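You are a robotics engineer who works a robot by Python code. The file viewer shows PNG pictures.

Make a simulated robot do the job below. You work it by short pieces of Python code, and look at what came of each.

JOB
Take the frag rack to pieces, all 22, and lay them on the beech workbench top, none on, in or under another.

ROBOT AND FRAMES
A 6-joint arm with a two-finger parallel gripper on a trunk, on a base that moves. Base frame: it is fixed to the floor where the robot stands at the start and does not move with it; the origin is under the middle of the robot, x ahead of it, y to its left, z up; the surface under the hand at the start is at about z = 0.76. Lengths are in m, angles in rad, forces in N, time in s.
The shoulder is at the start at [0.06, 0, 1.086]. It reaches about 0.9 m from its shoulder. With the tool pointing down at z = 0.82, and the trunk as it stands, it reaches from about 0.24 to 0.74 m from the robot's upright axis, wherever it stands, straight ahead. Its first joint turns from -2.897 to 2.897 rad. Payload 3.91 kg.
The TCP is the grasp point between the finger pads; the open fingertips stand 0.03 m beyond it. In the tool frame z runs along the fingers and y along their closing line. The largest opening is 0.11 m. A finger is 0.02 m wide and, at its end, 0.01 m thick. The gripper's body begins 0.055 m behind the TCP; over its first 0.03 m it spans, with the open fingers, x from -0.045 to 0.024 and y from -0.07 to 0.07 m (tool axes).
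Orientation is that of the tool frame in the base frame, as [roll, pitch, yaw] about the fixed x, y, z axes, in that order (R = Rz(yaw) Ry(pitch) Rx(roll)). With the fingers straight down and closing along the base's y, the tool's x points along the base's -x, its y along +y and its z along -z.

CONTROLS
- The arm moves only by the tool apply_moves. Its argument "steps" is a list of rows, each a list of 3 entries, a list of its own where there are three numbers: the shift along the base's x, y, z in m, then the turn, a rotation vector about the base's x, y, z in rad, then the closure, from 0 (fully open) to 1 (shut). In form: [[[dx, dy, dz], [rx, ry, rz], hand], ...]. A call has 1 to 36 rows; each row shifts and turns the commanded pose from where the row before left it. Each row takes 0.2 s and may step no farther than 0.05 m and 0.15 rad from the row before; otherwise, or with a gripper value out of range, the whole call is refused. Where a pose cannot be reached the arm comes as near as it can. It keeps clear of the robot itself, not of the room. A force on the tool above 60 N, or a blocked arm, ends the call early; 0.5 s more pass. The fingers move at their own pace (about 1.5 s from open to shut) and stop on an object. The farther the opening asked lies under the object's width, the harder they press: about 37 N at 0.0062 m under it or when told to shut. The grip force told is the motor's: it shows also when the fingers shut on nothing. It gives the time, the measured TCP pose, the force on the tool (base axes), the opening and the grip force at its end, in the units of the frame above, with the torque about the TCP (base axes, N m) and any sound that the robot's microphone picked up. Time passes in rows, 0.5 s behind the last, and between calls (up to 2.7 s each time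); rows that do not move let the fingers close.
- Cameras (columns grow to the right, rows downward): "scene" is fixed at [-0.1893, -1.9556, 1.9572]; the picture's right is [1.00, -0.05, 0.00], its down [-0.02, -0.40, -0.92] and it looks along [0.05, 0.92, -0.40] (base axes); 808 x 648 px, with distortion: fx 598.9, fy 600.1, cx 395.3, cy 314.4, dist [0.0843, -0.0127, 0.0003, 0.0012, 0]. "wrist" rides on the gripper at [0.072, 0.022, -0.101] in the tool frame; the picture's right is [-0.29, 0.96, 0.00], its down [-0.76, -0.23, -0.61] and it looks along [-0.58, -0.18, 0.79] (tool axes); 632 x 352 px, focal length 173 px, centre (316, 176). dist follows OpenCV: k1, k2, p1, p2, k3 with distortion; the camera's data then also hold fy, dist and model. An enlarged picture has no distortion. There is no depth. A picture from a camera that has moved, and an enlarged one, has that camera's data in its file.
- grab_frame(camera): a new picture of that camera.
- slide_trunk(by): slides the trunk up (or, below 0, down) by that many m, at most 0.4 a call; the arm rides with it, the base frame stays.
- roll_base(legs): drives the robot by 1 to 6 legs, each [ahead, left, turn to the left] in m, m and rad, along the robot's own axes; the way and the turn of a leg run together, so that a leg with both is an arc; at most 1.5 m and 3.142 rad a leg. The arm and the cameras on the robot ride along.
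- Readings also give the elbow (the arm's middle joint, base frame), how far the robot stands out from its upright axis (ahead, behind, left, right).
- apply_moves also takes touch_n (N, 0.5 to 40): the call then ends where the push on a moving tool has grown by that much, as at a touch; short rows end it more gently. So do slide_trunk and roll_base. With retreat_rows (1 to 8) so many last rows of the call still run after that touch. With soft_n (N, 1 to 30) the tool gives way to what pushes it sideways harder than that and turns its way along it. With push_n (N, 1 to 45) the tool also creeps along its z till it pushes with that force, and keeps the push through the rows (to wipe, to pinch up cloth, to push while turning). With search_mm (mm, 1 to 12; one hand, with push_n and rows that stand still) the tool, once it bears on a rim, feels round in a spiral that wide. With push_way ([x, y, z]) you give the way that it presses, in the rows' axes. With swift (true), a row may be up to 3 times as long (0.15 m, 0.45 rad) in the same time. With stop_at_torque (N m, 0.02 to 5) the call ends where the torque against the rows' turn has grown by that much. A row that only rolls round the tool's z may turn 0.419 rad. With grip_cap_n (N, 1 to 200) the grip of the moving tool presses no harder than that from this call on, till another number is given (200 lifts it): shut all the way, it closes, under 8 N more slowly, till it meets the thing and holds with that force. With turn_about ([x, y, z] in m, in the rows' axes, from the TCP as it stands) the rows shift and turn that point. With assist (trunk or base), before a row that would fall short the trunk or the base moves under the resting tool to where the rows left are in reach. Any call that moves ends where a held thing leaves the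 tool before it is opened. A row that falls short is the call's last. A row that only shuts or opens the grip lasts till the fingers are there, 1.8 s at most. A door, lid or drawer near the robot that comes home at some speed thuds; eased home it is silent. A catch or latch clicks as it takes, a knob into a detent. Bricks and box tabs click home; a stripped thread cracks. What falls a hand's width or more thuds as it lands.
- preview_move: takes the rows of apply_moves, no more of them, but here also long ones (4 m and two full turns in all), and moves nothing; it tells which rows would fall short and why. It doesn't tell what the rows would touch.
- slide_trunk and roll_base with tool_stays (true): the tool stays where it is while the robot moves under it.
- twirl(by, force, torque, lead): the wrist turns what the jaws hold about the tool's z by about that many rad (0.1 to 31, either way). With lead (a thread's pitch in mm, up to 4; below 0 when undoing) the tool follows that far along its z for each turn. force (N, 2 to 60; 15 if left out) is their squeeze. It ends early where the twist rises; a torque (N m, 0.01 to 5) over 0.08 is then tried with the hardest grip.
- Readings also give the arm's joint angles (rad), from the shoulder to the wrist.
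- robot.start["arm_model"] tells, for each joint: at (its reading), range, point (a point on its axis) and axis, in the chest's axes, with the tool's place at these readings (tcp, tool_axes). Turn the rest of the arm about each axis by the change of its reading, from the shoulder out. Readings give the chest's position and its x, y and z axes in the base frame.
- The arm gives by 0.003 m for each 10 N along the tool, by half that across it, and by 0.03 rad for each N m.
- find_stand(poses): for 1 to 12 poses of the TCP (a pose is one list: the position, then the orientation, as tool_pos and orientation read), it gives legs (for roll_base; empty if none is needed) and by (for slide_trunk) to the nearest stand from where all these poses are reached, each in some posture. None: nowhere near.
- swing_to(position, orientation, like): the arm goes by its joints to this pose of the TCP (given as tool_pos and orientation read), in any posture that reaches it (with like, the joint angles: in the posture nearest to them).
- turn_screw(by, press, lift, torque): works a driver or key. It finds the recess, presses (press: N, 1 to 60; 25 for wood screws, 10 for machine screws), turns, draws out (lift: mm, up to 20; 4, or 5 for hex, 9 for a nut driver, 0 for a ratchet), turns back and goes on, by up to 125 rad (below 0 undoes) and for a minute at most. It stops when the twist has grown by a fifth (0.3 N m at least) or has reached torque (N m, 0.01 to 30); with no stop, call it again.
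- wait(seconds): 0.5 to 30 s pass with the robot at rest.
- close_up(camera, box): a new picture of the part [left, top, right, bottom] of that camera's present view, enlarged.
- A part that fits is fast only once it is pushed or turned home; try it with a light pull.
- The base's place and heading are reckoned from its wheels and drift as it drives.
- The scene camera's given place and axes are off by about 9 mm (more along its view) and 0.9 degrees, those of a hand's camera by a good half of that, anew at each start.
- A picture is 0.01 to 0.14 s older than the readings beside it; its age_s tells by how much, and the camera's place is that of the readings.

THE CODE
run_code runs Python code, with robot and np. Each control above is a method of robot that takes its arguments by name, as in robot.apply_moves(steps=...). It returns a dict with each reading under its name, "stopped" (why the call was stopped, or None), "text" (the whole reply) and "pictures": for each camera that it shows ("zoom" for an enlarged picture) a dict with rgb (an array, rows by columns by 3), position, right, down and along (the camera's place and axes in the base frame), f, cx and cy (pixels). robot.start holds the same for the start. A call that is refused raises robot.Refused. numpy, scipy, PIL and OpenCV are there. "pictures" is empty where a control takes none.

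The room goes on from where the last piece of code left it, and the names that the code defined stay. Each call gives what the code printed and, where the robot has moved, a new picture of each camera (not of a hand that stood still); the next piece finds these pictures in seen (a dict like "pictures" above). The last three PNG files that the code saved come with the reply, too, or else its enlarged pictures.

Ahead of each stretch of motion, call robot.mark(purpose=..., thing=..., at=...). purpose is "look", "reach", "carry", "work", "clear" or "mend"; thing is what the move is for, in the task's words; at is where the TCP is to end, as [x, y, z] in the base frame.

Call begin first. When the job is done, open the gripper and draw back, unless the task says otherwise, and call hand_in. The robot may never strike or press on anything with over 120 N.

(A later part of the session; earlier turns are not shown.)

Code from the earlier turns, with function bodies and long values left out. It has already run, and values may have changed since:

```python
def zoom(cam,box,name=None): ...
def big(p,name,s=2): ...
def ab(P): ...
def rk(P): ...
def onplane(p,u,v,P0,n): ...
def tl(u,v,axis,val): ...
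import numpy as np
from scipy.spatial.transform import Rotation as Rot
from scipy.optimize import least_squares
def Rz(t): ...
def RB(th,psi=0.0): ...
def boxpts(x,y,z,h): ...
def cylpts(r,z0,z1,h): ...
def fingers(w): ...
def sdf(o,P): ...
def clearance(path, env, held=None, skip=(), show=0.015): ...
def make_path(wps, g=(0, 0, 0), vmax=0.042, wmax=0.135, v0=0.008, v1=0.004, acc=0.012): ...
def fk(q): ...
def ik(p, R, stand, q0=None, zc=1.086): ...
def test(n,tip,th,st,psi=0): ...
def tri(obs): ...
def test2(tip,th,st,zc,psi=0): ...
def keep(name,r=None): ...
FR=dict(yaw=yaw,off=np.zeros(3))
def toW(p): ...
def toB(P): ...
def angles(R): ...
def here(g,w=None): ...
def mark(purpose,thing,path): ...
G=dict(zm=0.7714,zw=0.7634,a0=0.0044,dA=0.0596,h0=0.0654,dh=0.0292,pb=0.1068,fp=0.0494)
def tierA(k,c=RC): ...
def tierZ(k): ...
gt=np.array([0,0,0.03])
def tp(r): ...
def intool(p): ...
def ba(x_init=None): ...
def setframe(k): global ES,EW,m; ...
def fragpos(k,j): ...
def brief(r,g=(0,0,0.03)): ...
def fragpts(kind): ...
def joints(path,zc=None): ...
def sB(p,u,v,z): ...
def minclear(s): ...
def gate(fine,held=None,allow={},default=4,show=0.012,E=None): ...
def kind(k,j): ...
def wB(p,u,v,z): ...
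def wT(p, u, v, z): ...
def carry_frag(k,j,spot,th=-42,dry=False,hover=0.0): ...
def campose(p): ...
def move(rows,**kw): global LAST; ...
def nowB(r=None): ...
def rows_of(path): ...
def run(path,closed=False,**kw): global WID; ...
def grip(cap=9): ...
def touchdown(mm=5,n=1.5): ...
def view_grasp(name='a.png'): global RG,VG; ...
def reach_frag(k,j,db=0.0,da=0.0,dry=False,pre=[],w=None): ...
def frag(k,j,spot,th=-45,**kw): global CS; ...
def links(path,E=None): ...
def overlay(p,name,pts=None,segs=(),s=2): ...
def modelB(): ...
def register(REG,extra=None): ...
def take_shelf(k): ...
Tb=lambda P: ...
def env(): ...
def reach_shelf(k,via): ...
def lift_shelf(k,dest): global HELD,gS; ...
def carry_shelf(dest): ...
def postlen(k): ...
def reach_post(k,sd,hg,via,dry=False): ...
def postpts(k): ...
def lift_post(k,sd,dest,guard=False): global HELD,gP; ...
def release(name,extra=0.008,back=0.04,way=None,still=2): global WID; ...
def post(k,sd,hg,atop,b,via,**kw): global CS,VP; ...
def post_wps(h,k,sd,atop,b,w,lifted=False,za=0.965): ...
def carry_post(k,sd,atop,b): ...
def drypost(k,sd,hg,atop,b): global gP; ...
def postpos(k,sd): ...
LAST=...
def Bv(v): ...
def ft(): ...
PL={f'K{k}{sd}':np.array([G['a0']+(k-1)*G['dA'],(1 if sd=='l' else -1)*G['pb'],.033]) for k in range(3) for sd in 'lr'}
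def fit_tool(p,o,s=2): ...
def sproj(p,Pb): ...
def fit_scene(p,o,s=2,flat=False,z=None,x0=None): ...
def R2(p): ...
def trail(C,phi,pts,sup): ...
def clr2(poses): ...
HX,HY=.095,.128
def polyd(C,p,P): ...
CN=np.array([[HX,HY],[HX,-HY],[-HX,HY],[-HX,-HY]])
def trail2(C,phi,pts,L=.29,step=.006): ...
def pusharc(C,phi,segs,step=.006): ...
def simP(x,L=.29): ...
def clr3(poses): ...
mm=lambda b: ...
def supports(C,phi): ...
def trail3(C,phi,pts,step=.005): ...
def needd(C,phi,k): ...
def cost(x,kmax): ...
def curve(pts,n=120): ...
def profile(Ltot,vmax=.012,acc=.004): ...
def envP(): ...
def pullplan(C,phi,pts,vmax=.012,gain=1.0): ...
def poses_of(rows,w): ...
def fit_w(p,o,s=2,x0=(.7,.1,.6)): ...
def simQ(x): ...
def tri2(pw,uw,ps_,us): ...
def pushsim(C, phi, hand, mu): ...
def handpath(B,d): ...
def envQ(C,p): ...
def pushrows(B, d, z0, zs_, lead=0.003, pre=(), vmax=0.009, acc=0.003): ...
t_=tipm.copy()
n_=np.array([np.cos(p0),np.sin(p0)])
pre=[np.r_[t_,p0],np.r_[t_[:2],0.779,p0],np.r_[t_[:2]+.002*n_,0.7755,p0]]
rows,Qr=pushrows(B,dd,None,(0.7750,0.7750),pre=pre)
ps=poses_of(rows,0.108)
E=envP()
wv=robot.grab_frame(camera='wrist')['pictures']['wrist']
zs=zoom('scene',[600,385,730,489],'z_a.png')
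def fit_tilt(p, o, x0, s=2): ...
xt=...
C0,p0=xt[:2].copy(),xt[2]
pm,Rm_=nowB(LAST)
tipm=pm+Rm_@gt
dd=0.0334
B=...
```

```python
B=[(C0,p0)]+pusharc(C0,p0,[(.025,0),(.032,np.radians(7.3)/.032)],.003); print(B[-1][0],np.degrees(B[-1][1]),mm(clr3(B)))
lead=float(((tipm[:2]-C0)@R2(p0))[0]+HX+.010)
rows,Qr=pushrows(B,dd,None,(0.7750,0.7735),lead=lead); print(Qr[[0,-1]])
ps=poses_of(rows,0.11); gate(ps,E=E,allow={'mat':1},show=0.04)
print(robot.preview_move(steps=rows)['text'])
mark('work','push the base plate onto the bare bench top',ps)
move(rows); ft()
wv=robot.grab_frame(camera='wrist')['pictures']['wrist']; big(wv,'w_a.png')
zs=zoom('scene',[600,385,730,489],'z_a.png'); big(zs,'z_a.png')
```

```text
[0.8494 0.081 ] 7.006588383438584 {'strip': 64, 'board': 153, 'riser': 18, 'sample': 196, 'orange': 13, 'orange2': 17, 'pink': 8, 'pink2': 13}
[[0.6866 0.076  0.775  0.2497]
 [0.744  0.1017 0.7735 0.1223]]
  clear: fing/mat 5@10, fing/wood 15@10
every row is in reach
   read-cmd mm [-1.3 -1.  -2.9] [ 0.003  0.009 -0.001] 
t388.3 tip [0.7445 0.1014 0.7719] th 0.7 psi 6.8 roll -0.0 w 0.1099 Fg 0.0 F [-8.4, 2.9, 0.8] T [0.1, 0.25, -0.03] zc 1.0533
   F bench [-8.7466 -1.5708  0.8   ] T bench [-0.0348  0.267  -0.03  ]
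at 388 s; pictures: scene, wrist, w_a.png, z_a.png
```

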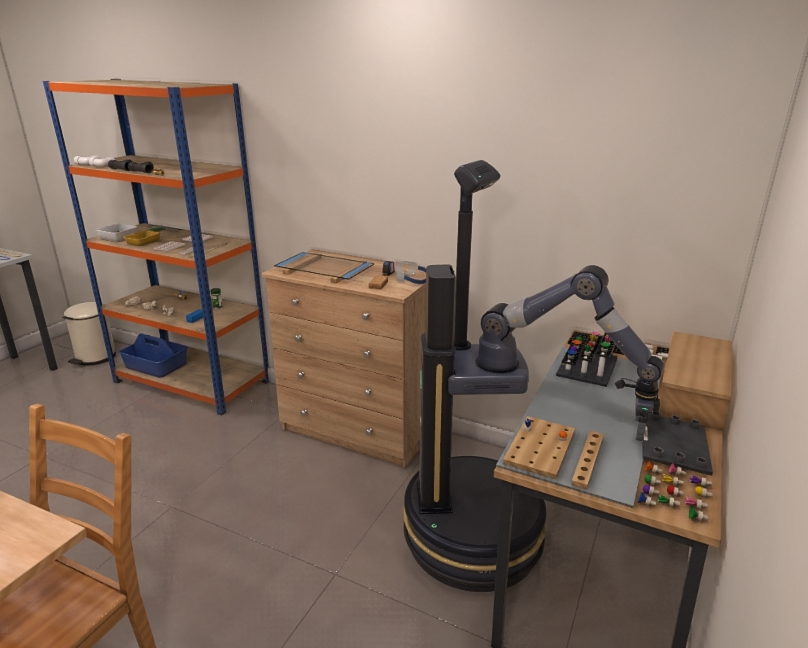

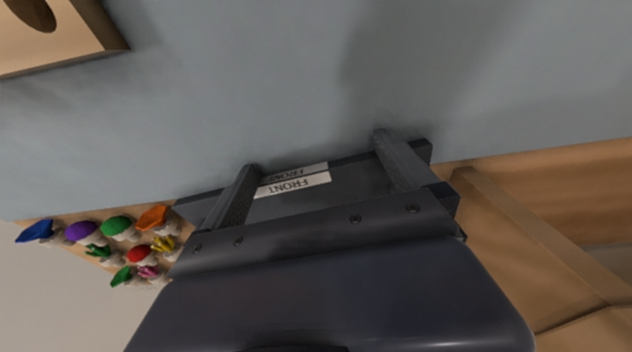

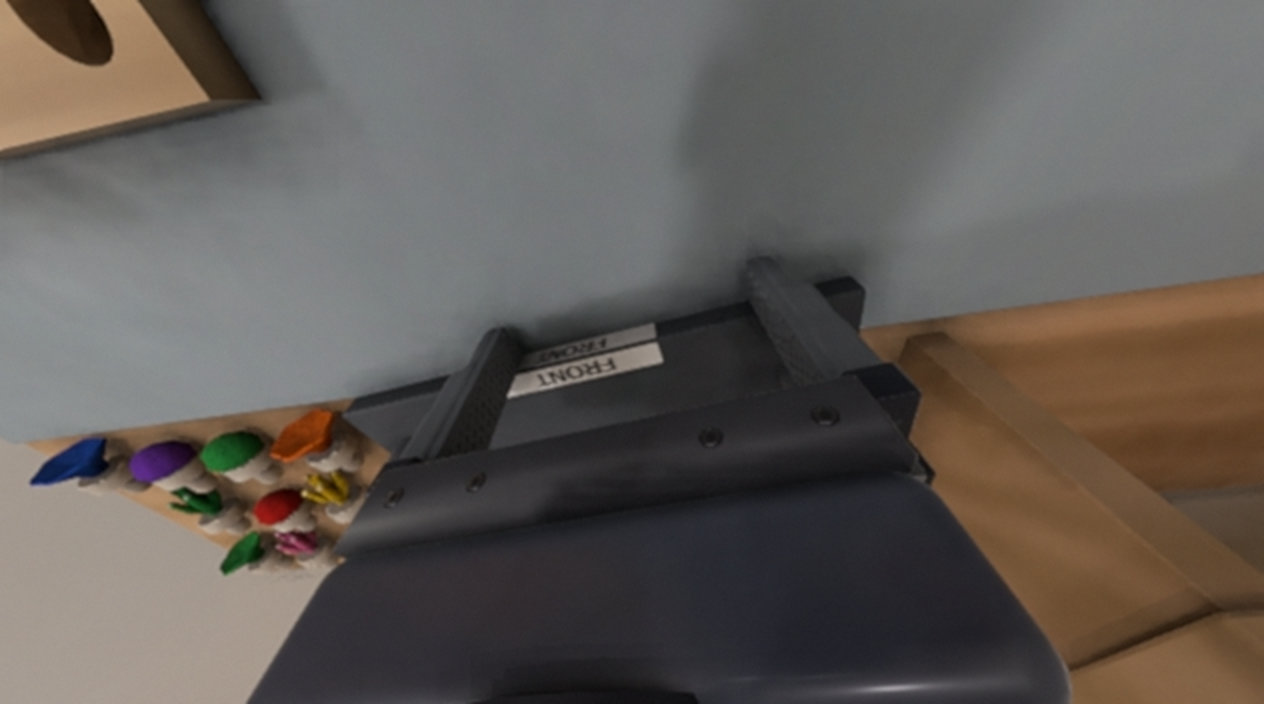

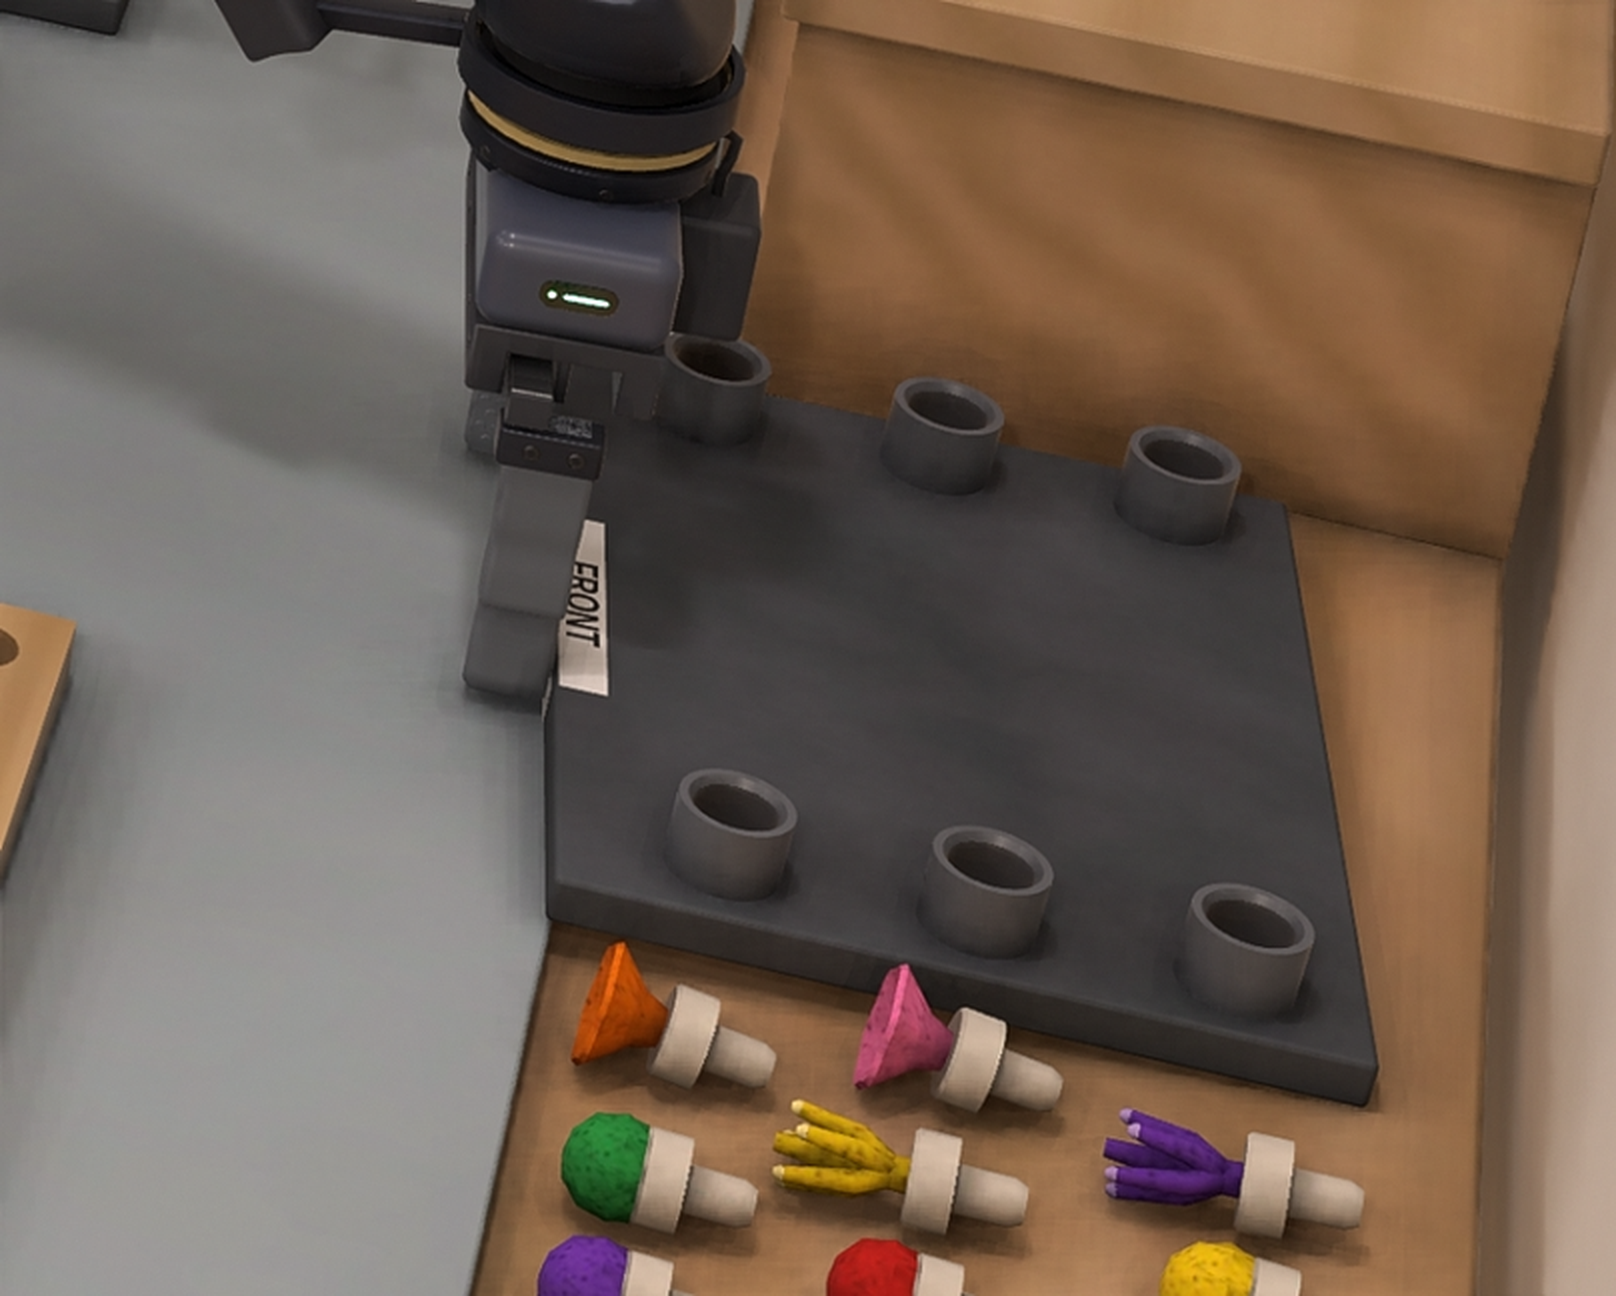

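```python
xt=fit_tilt(zs,{'K0r':(736,802),'K1r':(992,860),'K2r':(1251,919),'K0l':(718,361),'K1l':(948,406),'K2l':(1184,454),'Pfrb':(548,919),'Pfrt':(553,878),'Pbrb':(1368,1106),'Pbrt':(1378,1066),'Pblt':(1287,504)},[.85,.08,.12,.05])
C0,p0=xt[:2].copy(),xt[2]; print(mm(clr3([(C0,p0)])))
pm,Rm_=nowB(LAST); tipm=pm+Rm_@gt; print('tip',tipm,'in plate axes',(tipm[:2]-C0)@R2(p0))
for nm,P in (('R outer lead',[-.010,-.065,0]),('R outer trail',[.010,-.065,0])): print(nm,2*sproj(zs,tipm+Rm_@P))
dd=float(((tipm[:2]-C0)@R2(p0))[1])
for s1,pe in ((.026,1.5),(.028,1.0),(.027,2.0)):
    pe=np.radians(pe); B=[(C0,p0)]+pusharc(C0,p0,[(s1,(p0-pe)/s1)],.002); print(s1,B[-1][0],mm(clr3(B)),(CN@R2(B[-1][1]).T+B[-1][0]).round(3).tolist())
zt_=zoom('scene',[628,428,660,454],'z_b.png')
```

```text
centre [0.8488 0.0806] yaw 6.8 tilt 2.9 res 2.4 {'Pfrb': array([ 0.7697, -0.0578,  0.7701]), 'Pflb': array([0.7393, 0.1964, 0.7717]), 'Pbrb': array([ 0.9581, -0.0352,  0.7605]), 'Pblb': array([0.9277, 0.219 , 0.7621])}
{'strip': 116, 'board': 206, 'riser': 22, 'sample': 208, 'orange': 23, 'orange2': 26, 'pink': 9, 'pink2': 13}
tip [0.7445 0.1014 0.7719] in plate axes [-0.1011  0.0331]
R outer lead [558.0963 705.1644]
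R outer trail [477.1636 689.998 ]
0.026 [0.8747 0.0825] {'strip': 116, 'board': 206, 'riser': 22, 'sample': 208, 'orange': 23, 'orange2': 26, 'pink': 9, 'pink2': 13} [[0.966, 0.213], [0.973, -0.043], [0.776, 0.208], [0.783, -0.048]]
0.028 [0.8767 0.0825] {'strip': 116, 'board': 206, 'riser': 22, 'sample': 208, 'orange': 23, 'orange2': 26, 'pink': 9, 'pink2': 13} [[0.969, 0.212], [0.974, -0.044], [0.78, 0.209], [0.784, -0.047]]
0.027 [0.8757 0.0827] {'strip': 116, 'board': 206, 'riser': 22, 'sample': 208, 'orange': 23, 'orange2': 26, 'pink': 9, 'pink2': 13} [[0.966, 0.214], [0.975, -0.042], [0.776, 0.207], [0.785, -0.049]]
at 388 s; pictures: z_b.png
```

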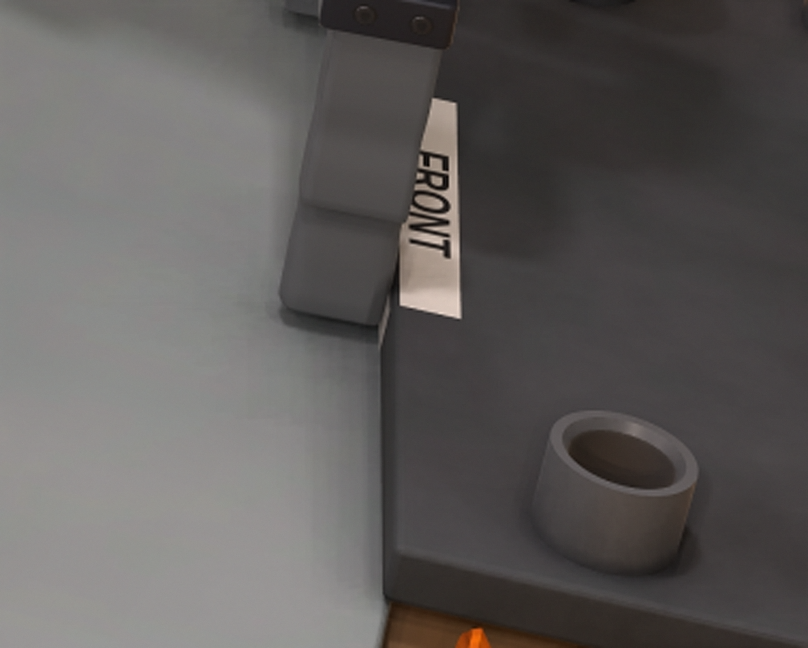

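```python
s1=.0295; pe=np.radians(0.8)
B=[(C0,p0)]+pusharc(C0,p0,[(s1,(p0-pe)/s1)],.002); print(B[-1][0],(CN@R2(B[-1][1]).T+B[-1][0]).round(3).tolist())
lead=float(((tipm[:2]-C0)@R2(p0))[0]+HX+.010)
rows,Qr=pushrows(B,dd,None,(0.7719,0.7712),lead=lead,vmax=.008,acc=.004); print(Qr)
ps=poses_of(rows,0.11); gate(ps,E=E,allow={'mat':0},show=0.06)
mark('work','push the base plate onto the bare bench top',ps)
move(rows); ft(); print(LAST['text'])
wv=robot.grab_frame(camera='wrist')['pictures']['wrist']; big(wv,'w_a.png')
zs=zoom('scene',[600,385,730,489],'z_a.png'); big(zs,'z_a.png')
```

```text
[0.8782 0.0826] [[0.971, 0.212], [0.975, -0.044], [0.781, 0.209], [0.785, -0.047]]
[[0.7445 0.1014 0.7719 0.119 ]
 [0.7474 0.1027 0.7718 0.1094]
 [0.7539 0.1056 0.7717 0.088 ]
 [0.7612 0.1085 0.7715 0.0641]
 [0.7685 0.1113 0.7714 0.0402]
 [0.7744 0.1134 0.7712 0.0211]
 [0.7767 0.1142 0.7712 0.014 ]]
  clear: fing/mat 3@6, fing/wood 13@6, fing/riser 52@6
Traceback (most recent call last):
  File "code95", line 5, in <module>
    ps=poses_of(rows,0.11); gate(ps,E=E,allow={'mat':0},show=0.06)
                            ~~~~^^^^^^^^^^^^^^^^^^^^^^^^^^^^^^^^^^
  File "code22", line 10, in gate
    if d<lim: raise RuntimeError(f'too close: {n} {d}@{i}')
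              ^^^^^^^^^^^^^^^^^^^^^^^^^^^^^^^^^^^^^^^^^^^^^
RuntimeError: too close: fing/mat 3.0@6
at 388 s; pictures: none, as the robot has not moved
```

```python
gate(ps,E=E,allow={'fing/mat':1},show=0.06)
mark('work','push the base plate onto the bare bench top',ps)
move(rows); ft(); print(LAST['text'])
wv=robot.grab_frame(camera='wrist')['pictures']['wrist']; big(wv,'w_a.png')
zs=zoom('scene',[600,385,730,489],'z_a.png'); big(zs,'z_a.png')
```

```text
clear: fing/mat 3@6, fing/wood 13@6, fing/riser 52@6
   read-cmd mm [-1.2  0.2 -0.8] [0.003 0.005 0.005] 
t389.8 tip [0.7765 0.1153 0.7726] th 0.6 psi 1.2 roll 0.0 w 0.1099 Fg 0.1 F [-6.9, 2.6, 0.6] T [0.03, 0.21, 0.13] zc 1.0533
   F bench [-7.2911 -1.1002  0.6   ] T bench [-0.0764  0.1979  0.13  ]
t: 389.8
tool_pos: [0.7343, -0.2763, 0.8026]
orientation: [3.141, -0.011, 2.652]
ft_force: [-6.9, 2.6, 0.6]
ft_torque: [0.03, 0.21, 0.13]
grip_width: 0.1099
finger_force: 0.1
joint angles: [0.565, 1.107, 0.0, 1.15, 0.0, 0.897, -0.084]
elbow: [0.5323, -0.1456, 1.2463]
joints allow a turn about the tool's z of: [2.967, -2.793]
trunk travel left (down, up): [-0.493, 0.097]
robot x, y, heading: [0.217, 0.0253, -0.008]
stands out: [0.585, 0.296, 0.296, 0.363]
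chest position: [0.2116, 0.0232, 1.0533]
chest axes: [[1.0, -0.0087, -0.0005], [0.0087, 1.0, 0.0002], [0.0005, -0.0002, 1.0]]
at 390 s; pictures: scene, wrist, w_a.png, z_a.png
```

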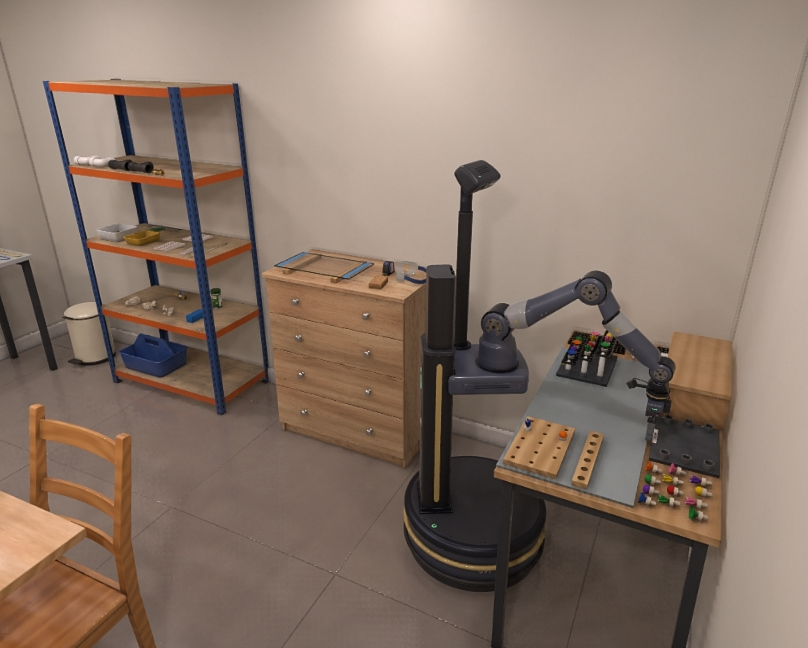

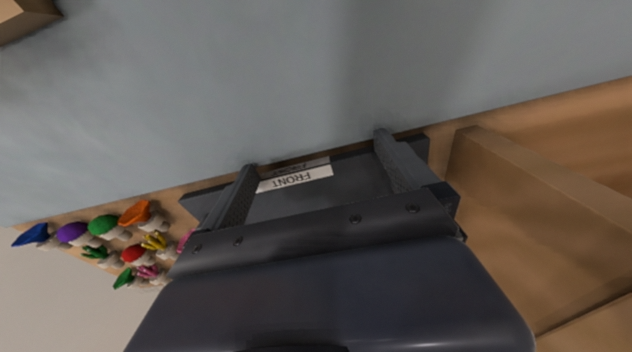

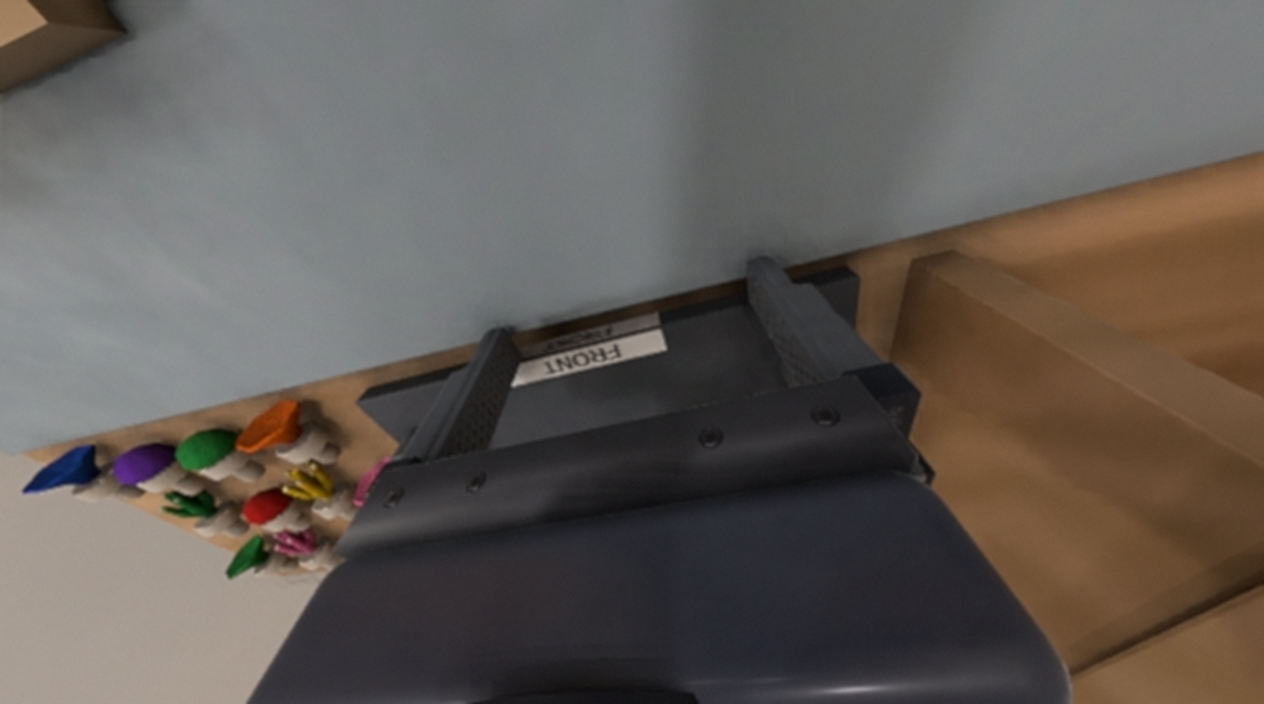

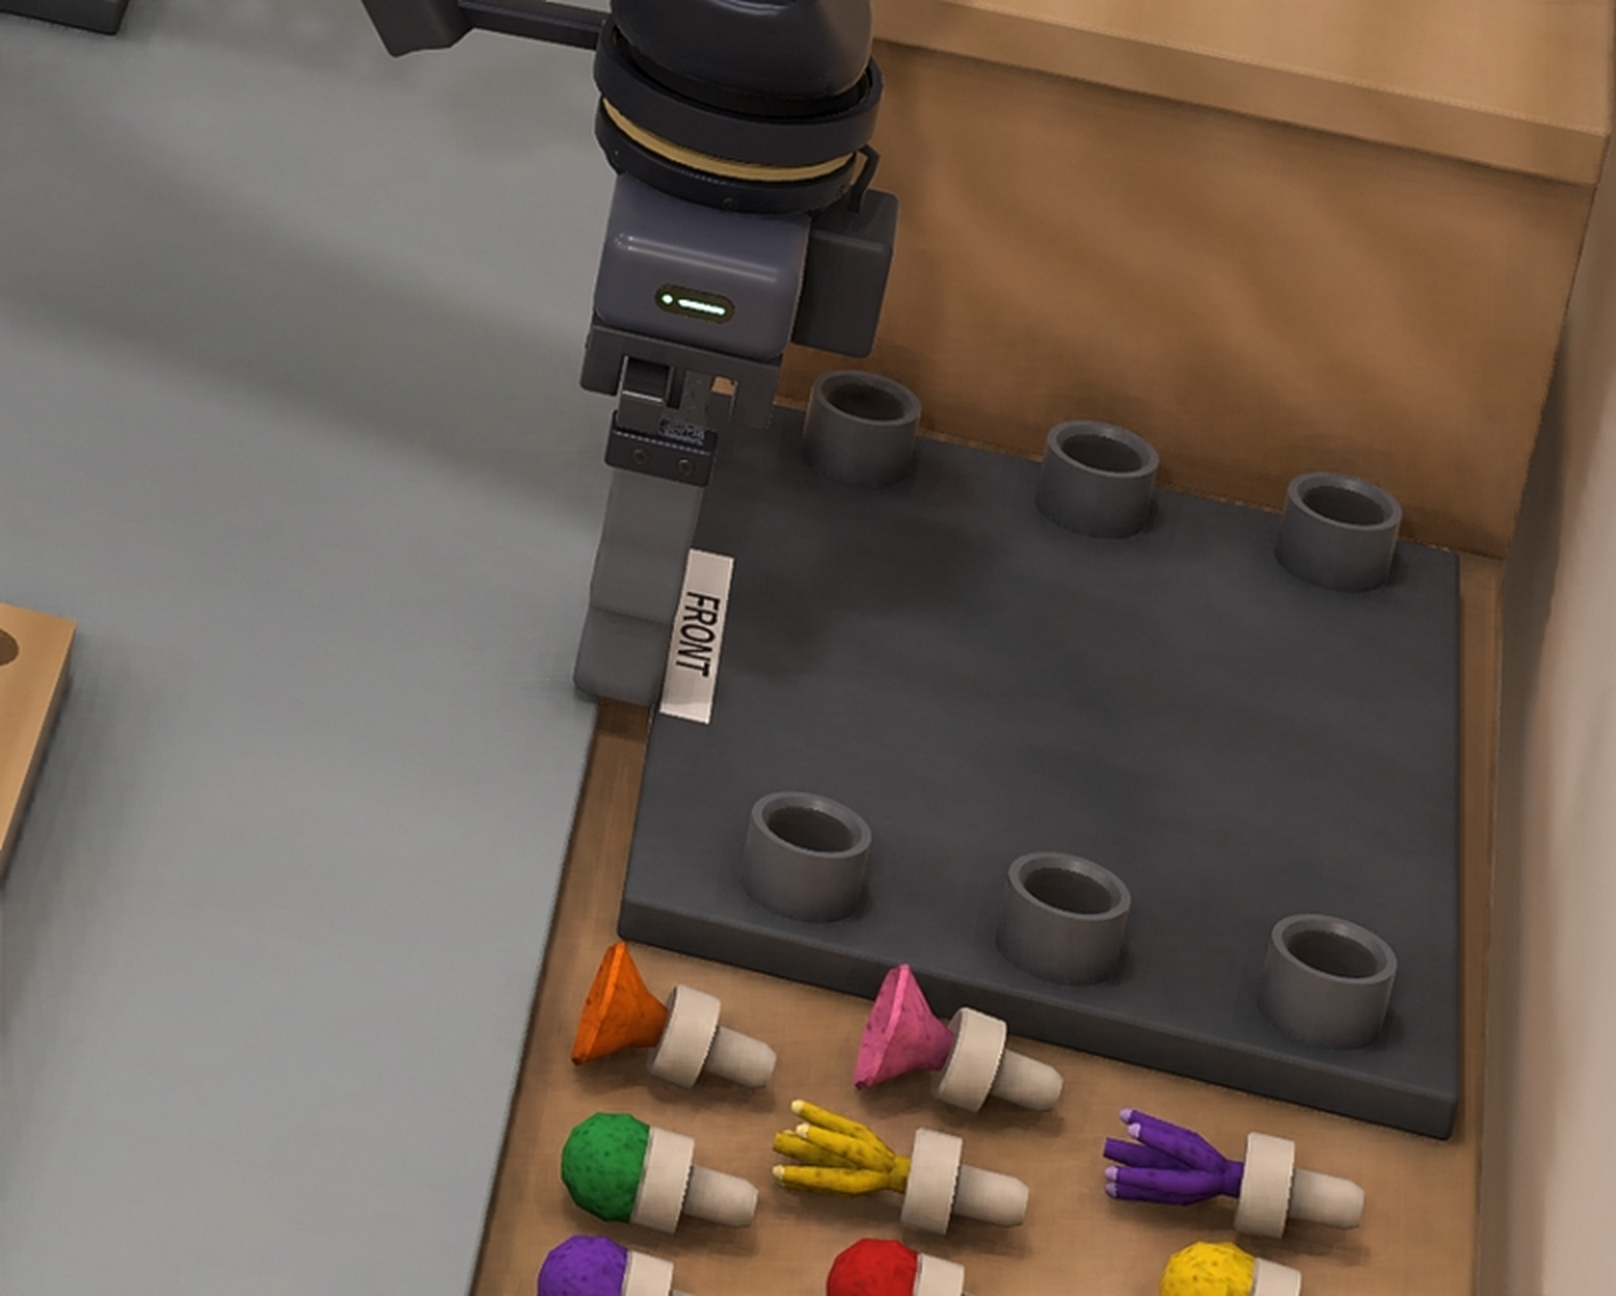

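```python
x,PP=fit_scene(zs,{'K0r':(810,824),'K1r':(1069,885),'K2r':(1332,948),'K0l':(866,398),'K1l':(1102,449),'K2l':(1343,502),'Pfrb':(619,941),'Pfrt':(622,899),'Pbrb':(1447,1140),'Pbrt':(1455,1099),'Pblt':(1459,553)},flat=True,z=0.7605,x0=[.88,.08,0])
print(mm(clr3([(x[:2],x[2])])),(CN@R2(x[2]).T+x[:2]).round(3).tolist())
h=here(gt,0.11); E=envQ(x[:2],x[2])
wps=[h,(h[0]-.016,h[1],h[2]+.008,0,h[4],0.11,.008),(0.73,0.11,0.86,0,0,0.11,.03),(0.62,0.11,0.99,0,0,0.11)]
path,fine=make_path(wps,g=gt,vmax=.04,v0=.004,v1=.005,acc=.008)
gate(fine,E=E,allow={'fing/mat':1},show=0.03)
rows=rows_of(path); print(robot.preview_move(steps=rows)['text'])
mark('clear','base plate of the frag rack',path); move(rows); ft()
z1_=zoom('scene',[490,300,770,540]); big(z1_,'z_a.png')
z2_=zoom('scene',[590,305,680,377]); big(z2_,'z_b.png')
wv=robot.grab_frame(camera='wrist')['pictures']['wrist']; big(wv,'w_a.png')
```

```text
centre [0.8787 0.0855] yaw 1.2  K1r [ 0.8854 -0.0221  0.7935] res 2.7
{'strip': 139, 'board': 229, 'riser': 25, 'sample': 228, 'orange': 35, 'orange2': 38, 'pink': 15, 'pink2': 18} [[0.971, 0.215], [0.976, -0.041], [0.781, 0.212], [0.786, -0.044]]
  clear: fing/mat 3@0, fing/wood 13@0, fing/K0l 20@0
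every row is in reach
   read-cmd mm [ 1.8  0.5 -1.5] [-0.005 -0.008  0.004] 
t393.1 tip [0.622  0.1105 0.9885] th -0.5 psi 0.2 roll -0.0 w 0.1099 Fg 0.1 F [-0.6, -0.2, 0.5] T [0.01, 0.03, 0.01] zc 1.0533
   F bench [-0.426  -0.4675  0.5   ] T bench [-0.0059  0.0311  0.01  ]
at 393 s; pictures: scene, wrist, z_a.png, z_b.png, w_a.png
```

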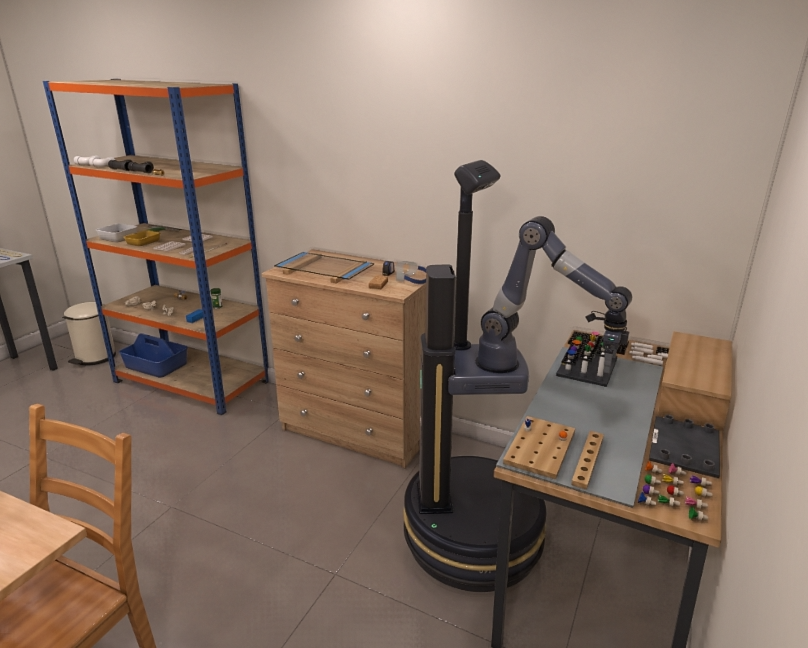

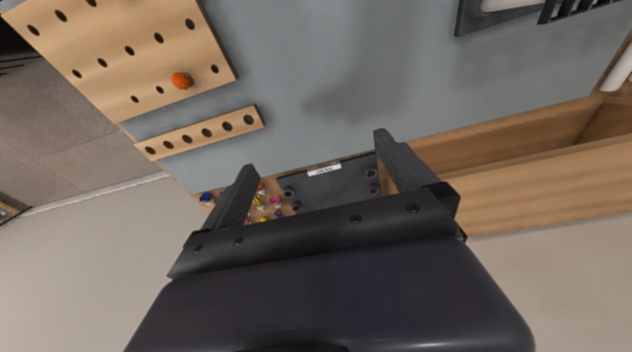

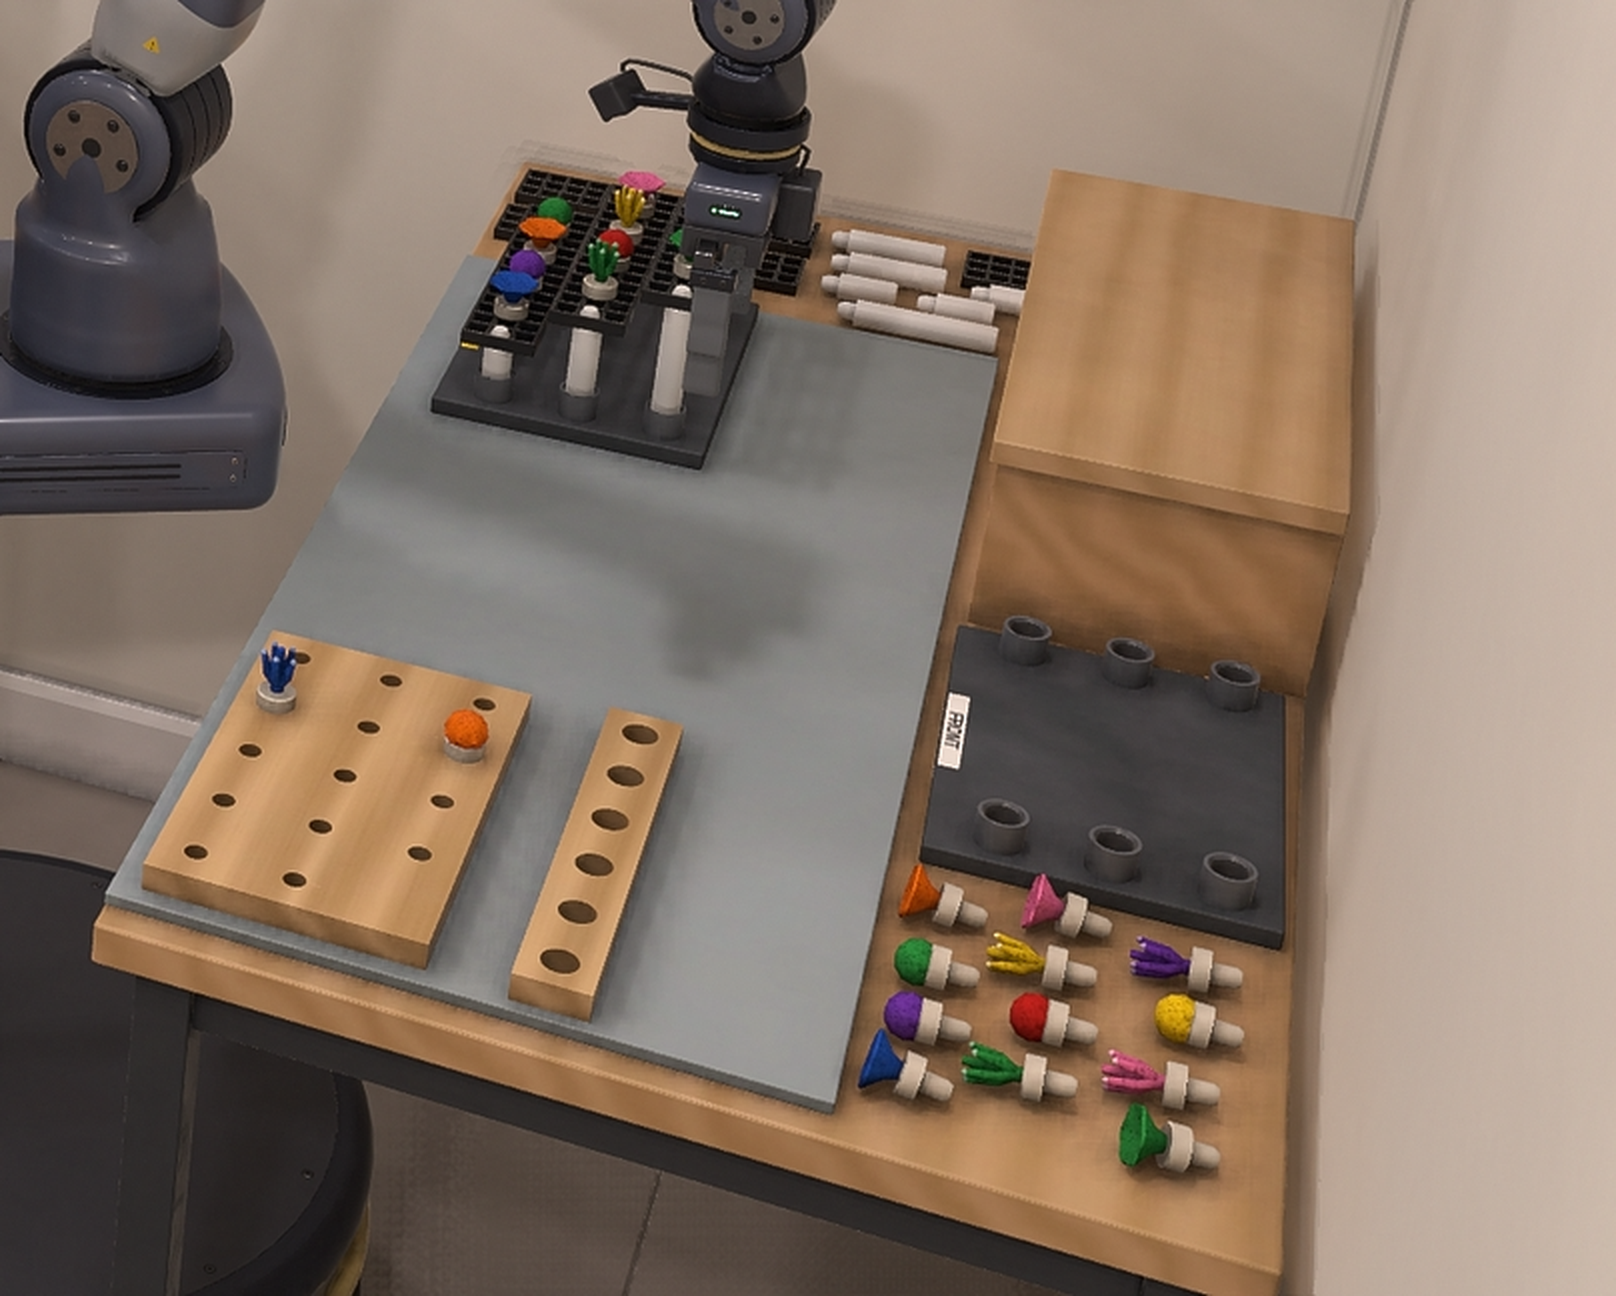

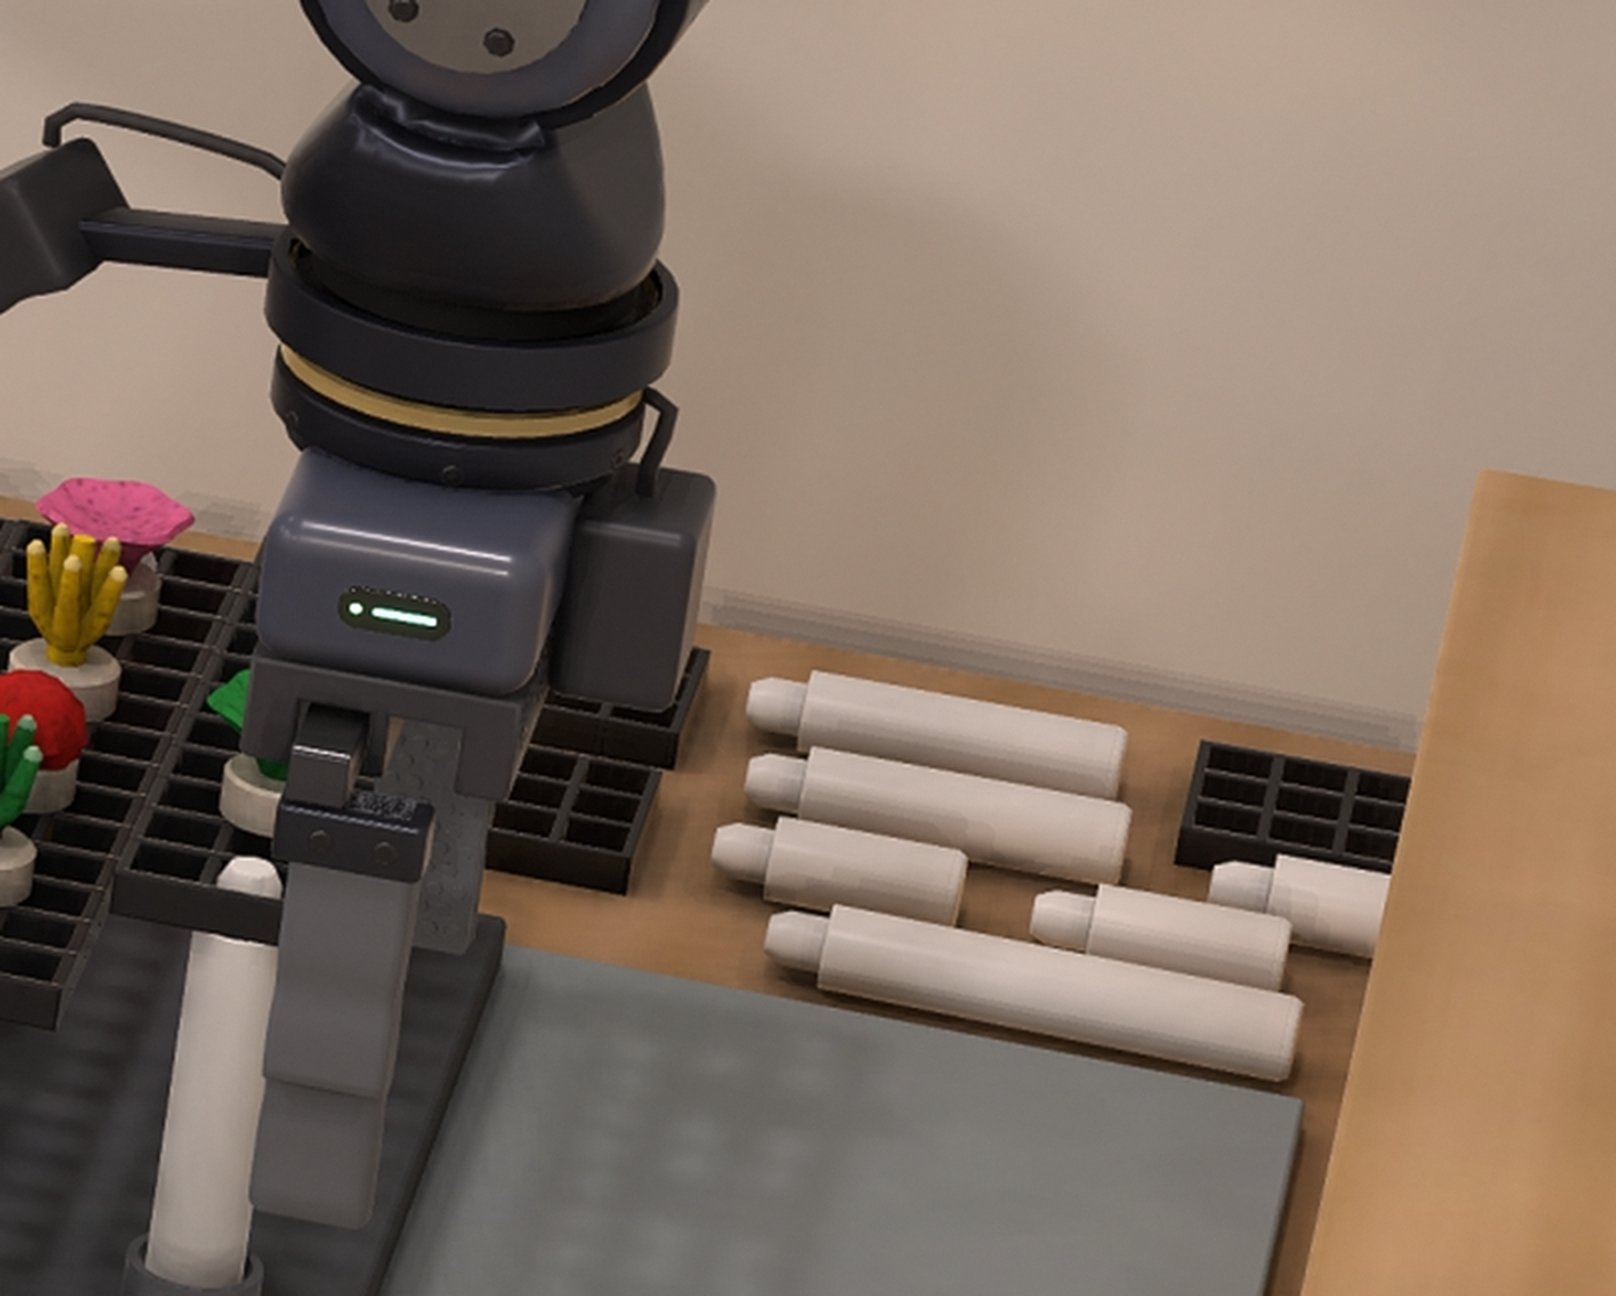

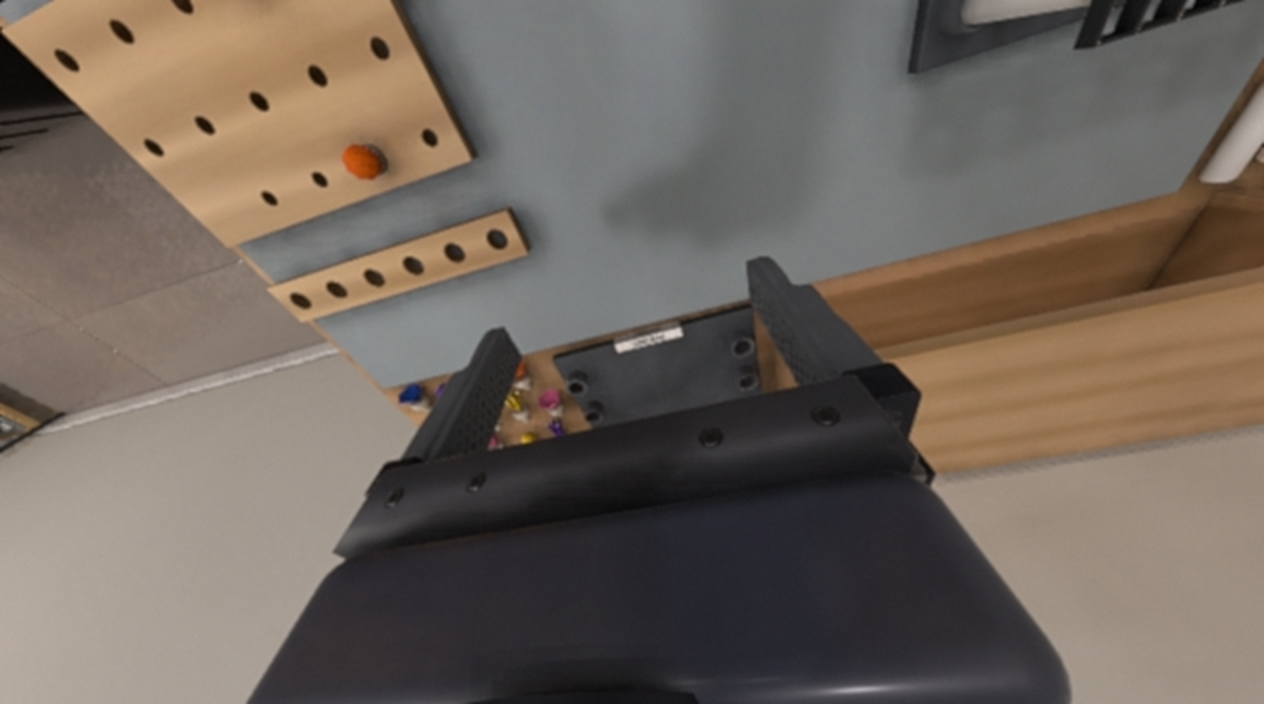

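```python
E=env(); print({k:np.round(np.array(E[k][1:3],float),3).tolist() for k in E if k.startswith(('LP','LS'))})
for a_,b_ in (((750,703),(1122,765)),((748,780),(1125,843)),((714,853),(962,886)),((1033,917),(1285,955)),((1212,885),(1385,912)),((767,940),(1295,1038))):
    print(sB(z2_,a_[0]/2,a_[1]/2,.771).round(3),sB(z2_,b_[0]/2,b_[1]/2,.771).round(3))
print('shelf corners',[sB(z2_,u/2,v/2,.76).round(3).tolist() for u,v in ((626,893),(672,769),(1176,865))])
z3_=zoom('scene',[560,322,632,380]); big(z3_,'z_a.png')
```

```text
{'LS2': [[0.736, 0.759, 0.76], [0.97, 0.812, 0.771]], 'LS1': [[0.386, 0.759, 0.76], [0.62, 0.812, 0.771]], 'LS0': [[0.386, 0.685, 0.76], [0.62, 0.737, 0.771]], 'LP2l': [[0.745, 0.72, 0.76], [0.859, 0.74, 0.781]], 'LP2r': [[0.657, 0.646, 0.76], [0.771, 0.666, 0.781]], 'LP1l': [[0.636, 0.774, 0.76], [0.721, 0.794, 0.781]], 'LP1r': [[0.639, 0.73, 0.76], [0.724, 0.752, 0.781]], 'LP0l': [[0.709, 0.684, 0.76], [0.765, 0.704, 0.781]], 'LP0r': [[0.637, 0.688, 0.76], [0.693, 0.708, 0.781]]}
[0.634 0.774 0.771] [0.718 0.776 0.771]
[0.639 0.73  0.771] [0.723 0.733 0.771]
[0.637 0.687 0.771] [0.691 0.693 0.771]
[0.708 0.684 0.771] [0.762 0.688 0.771]
[0.743 0.719 0.771] [0.78  0.721 0.771]
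[0.654 0.645 0.771] [0.768 0.646 0.771]
shelf corners [[0.62, 0.679, 0.76], [0.62, 0.752, 0.76], [0.734, 0.75, 0.76]]
at 393 s; pictures: z_a.png
```

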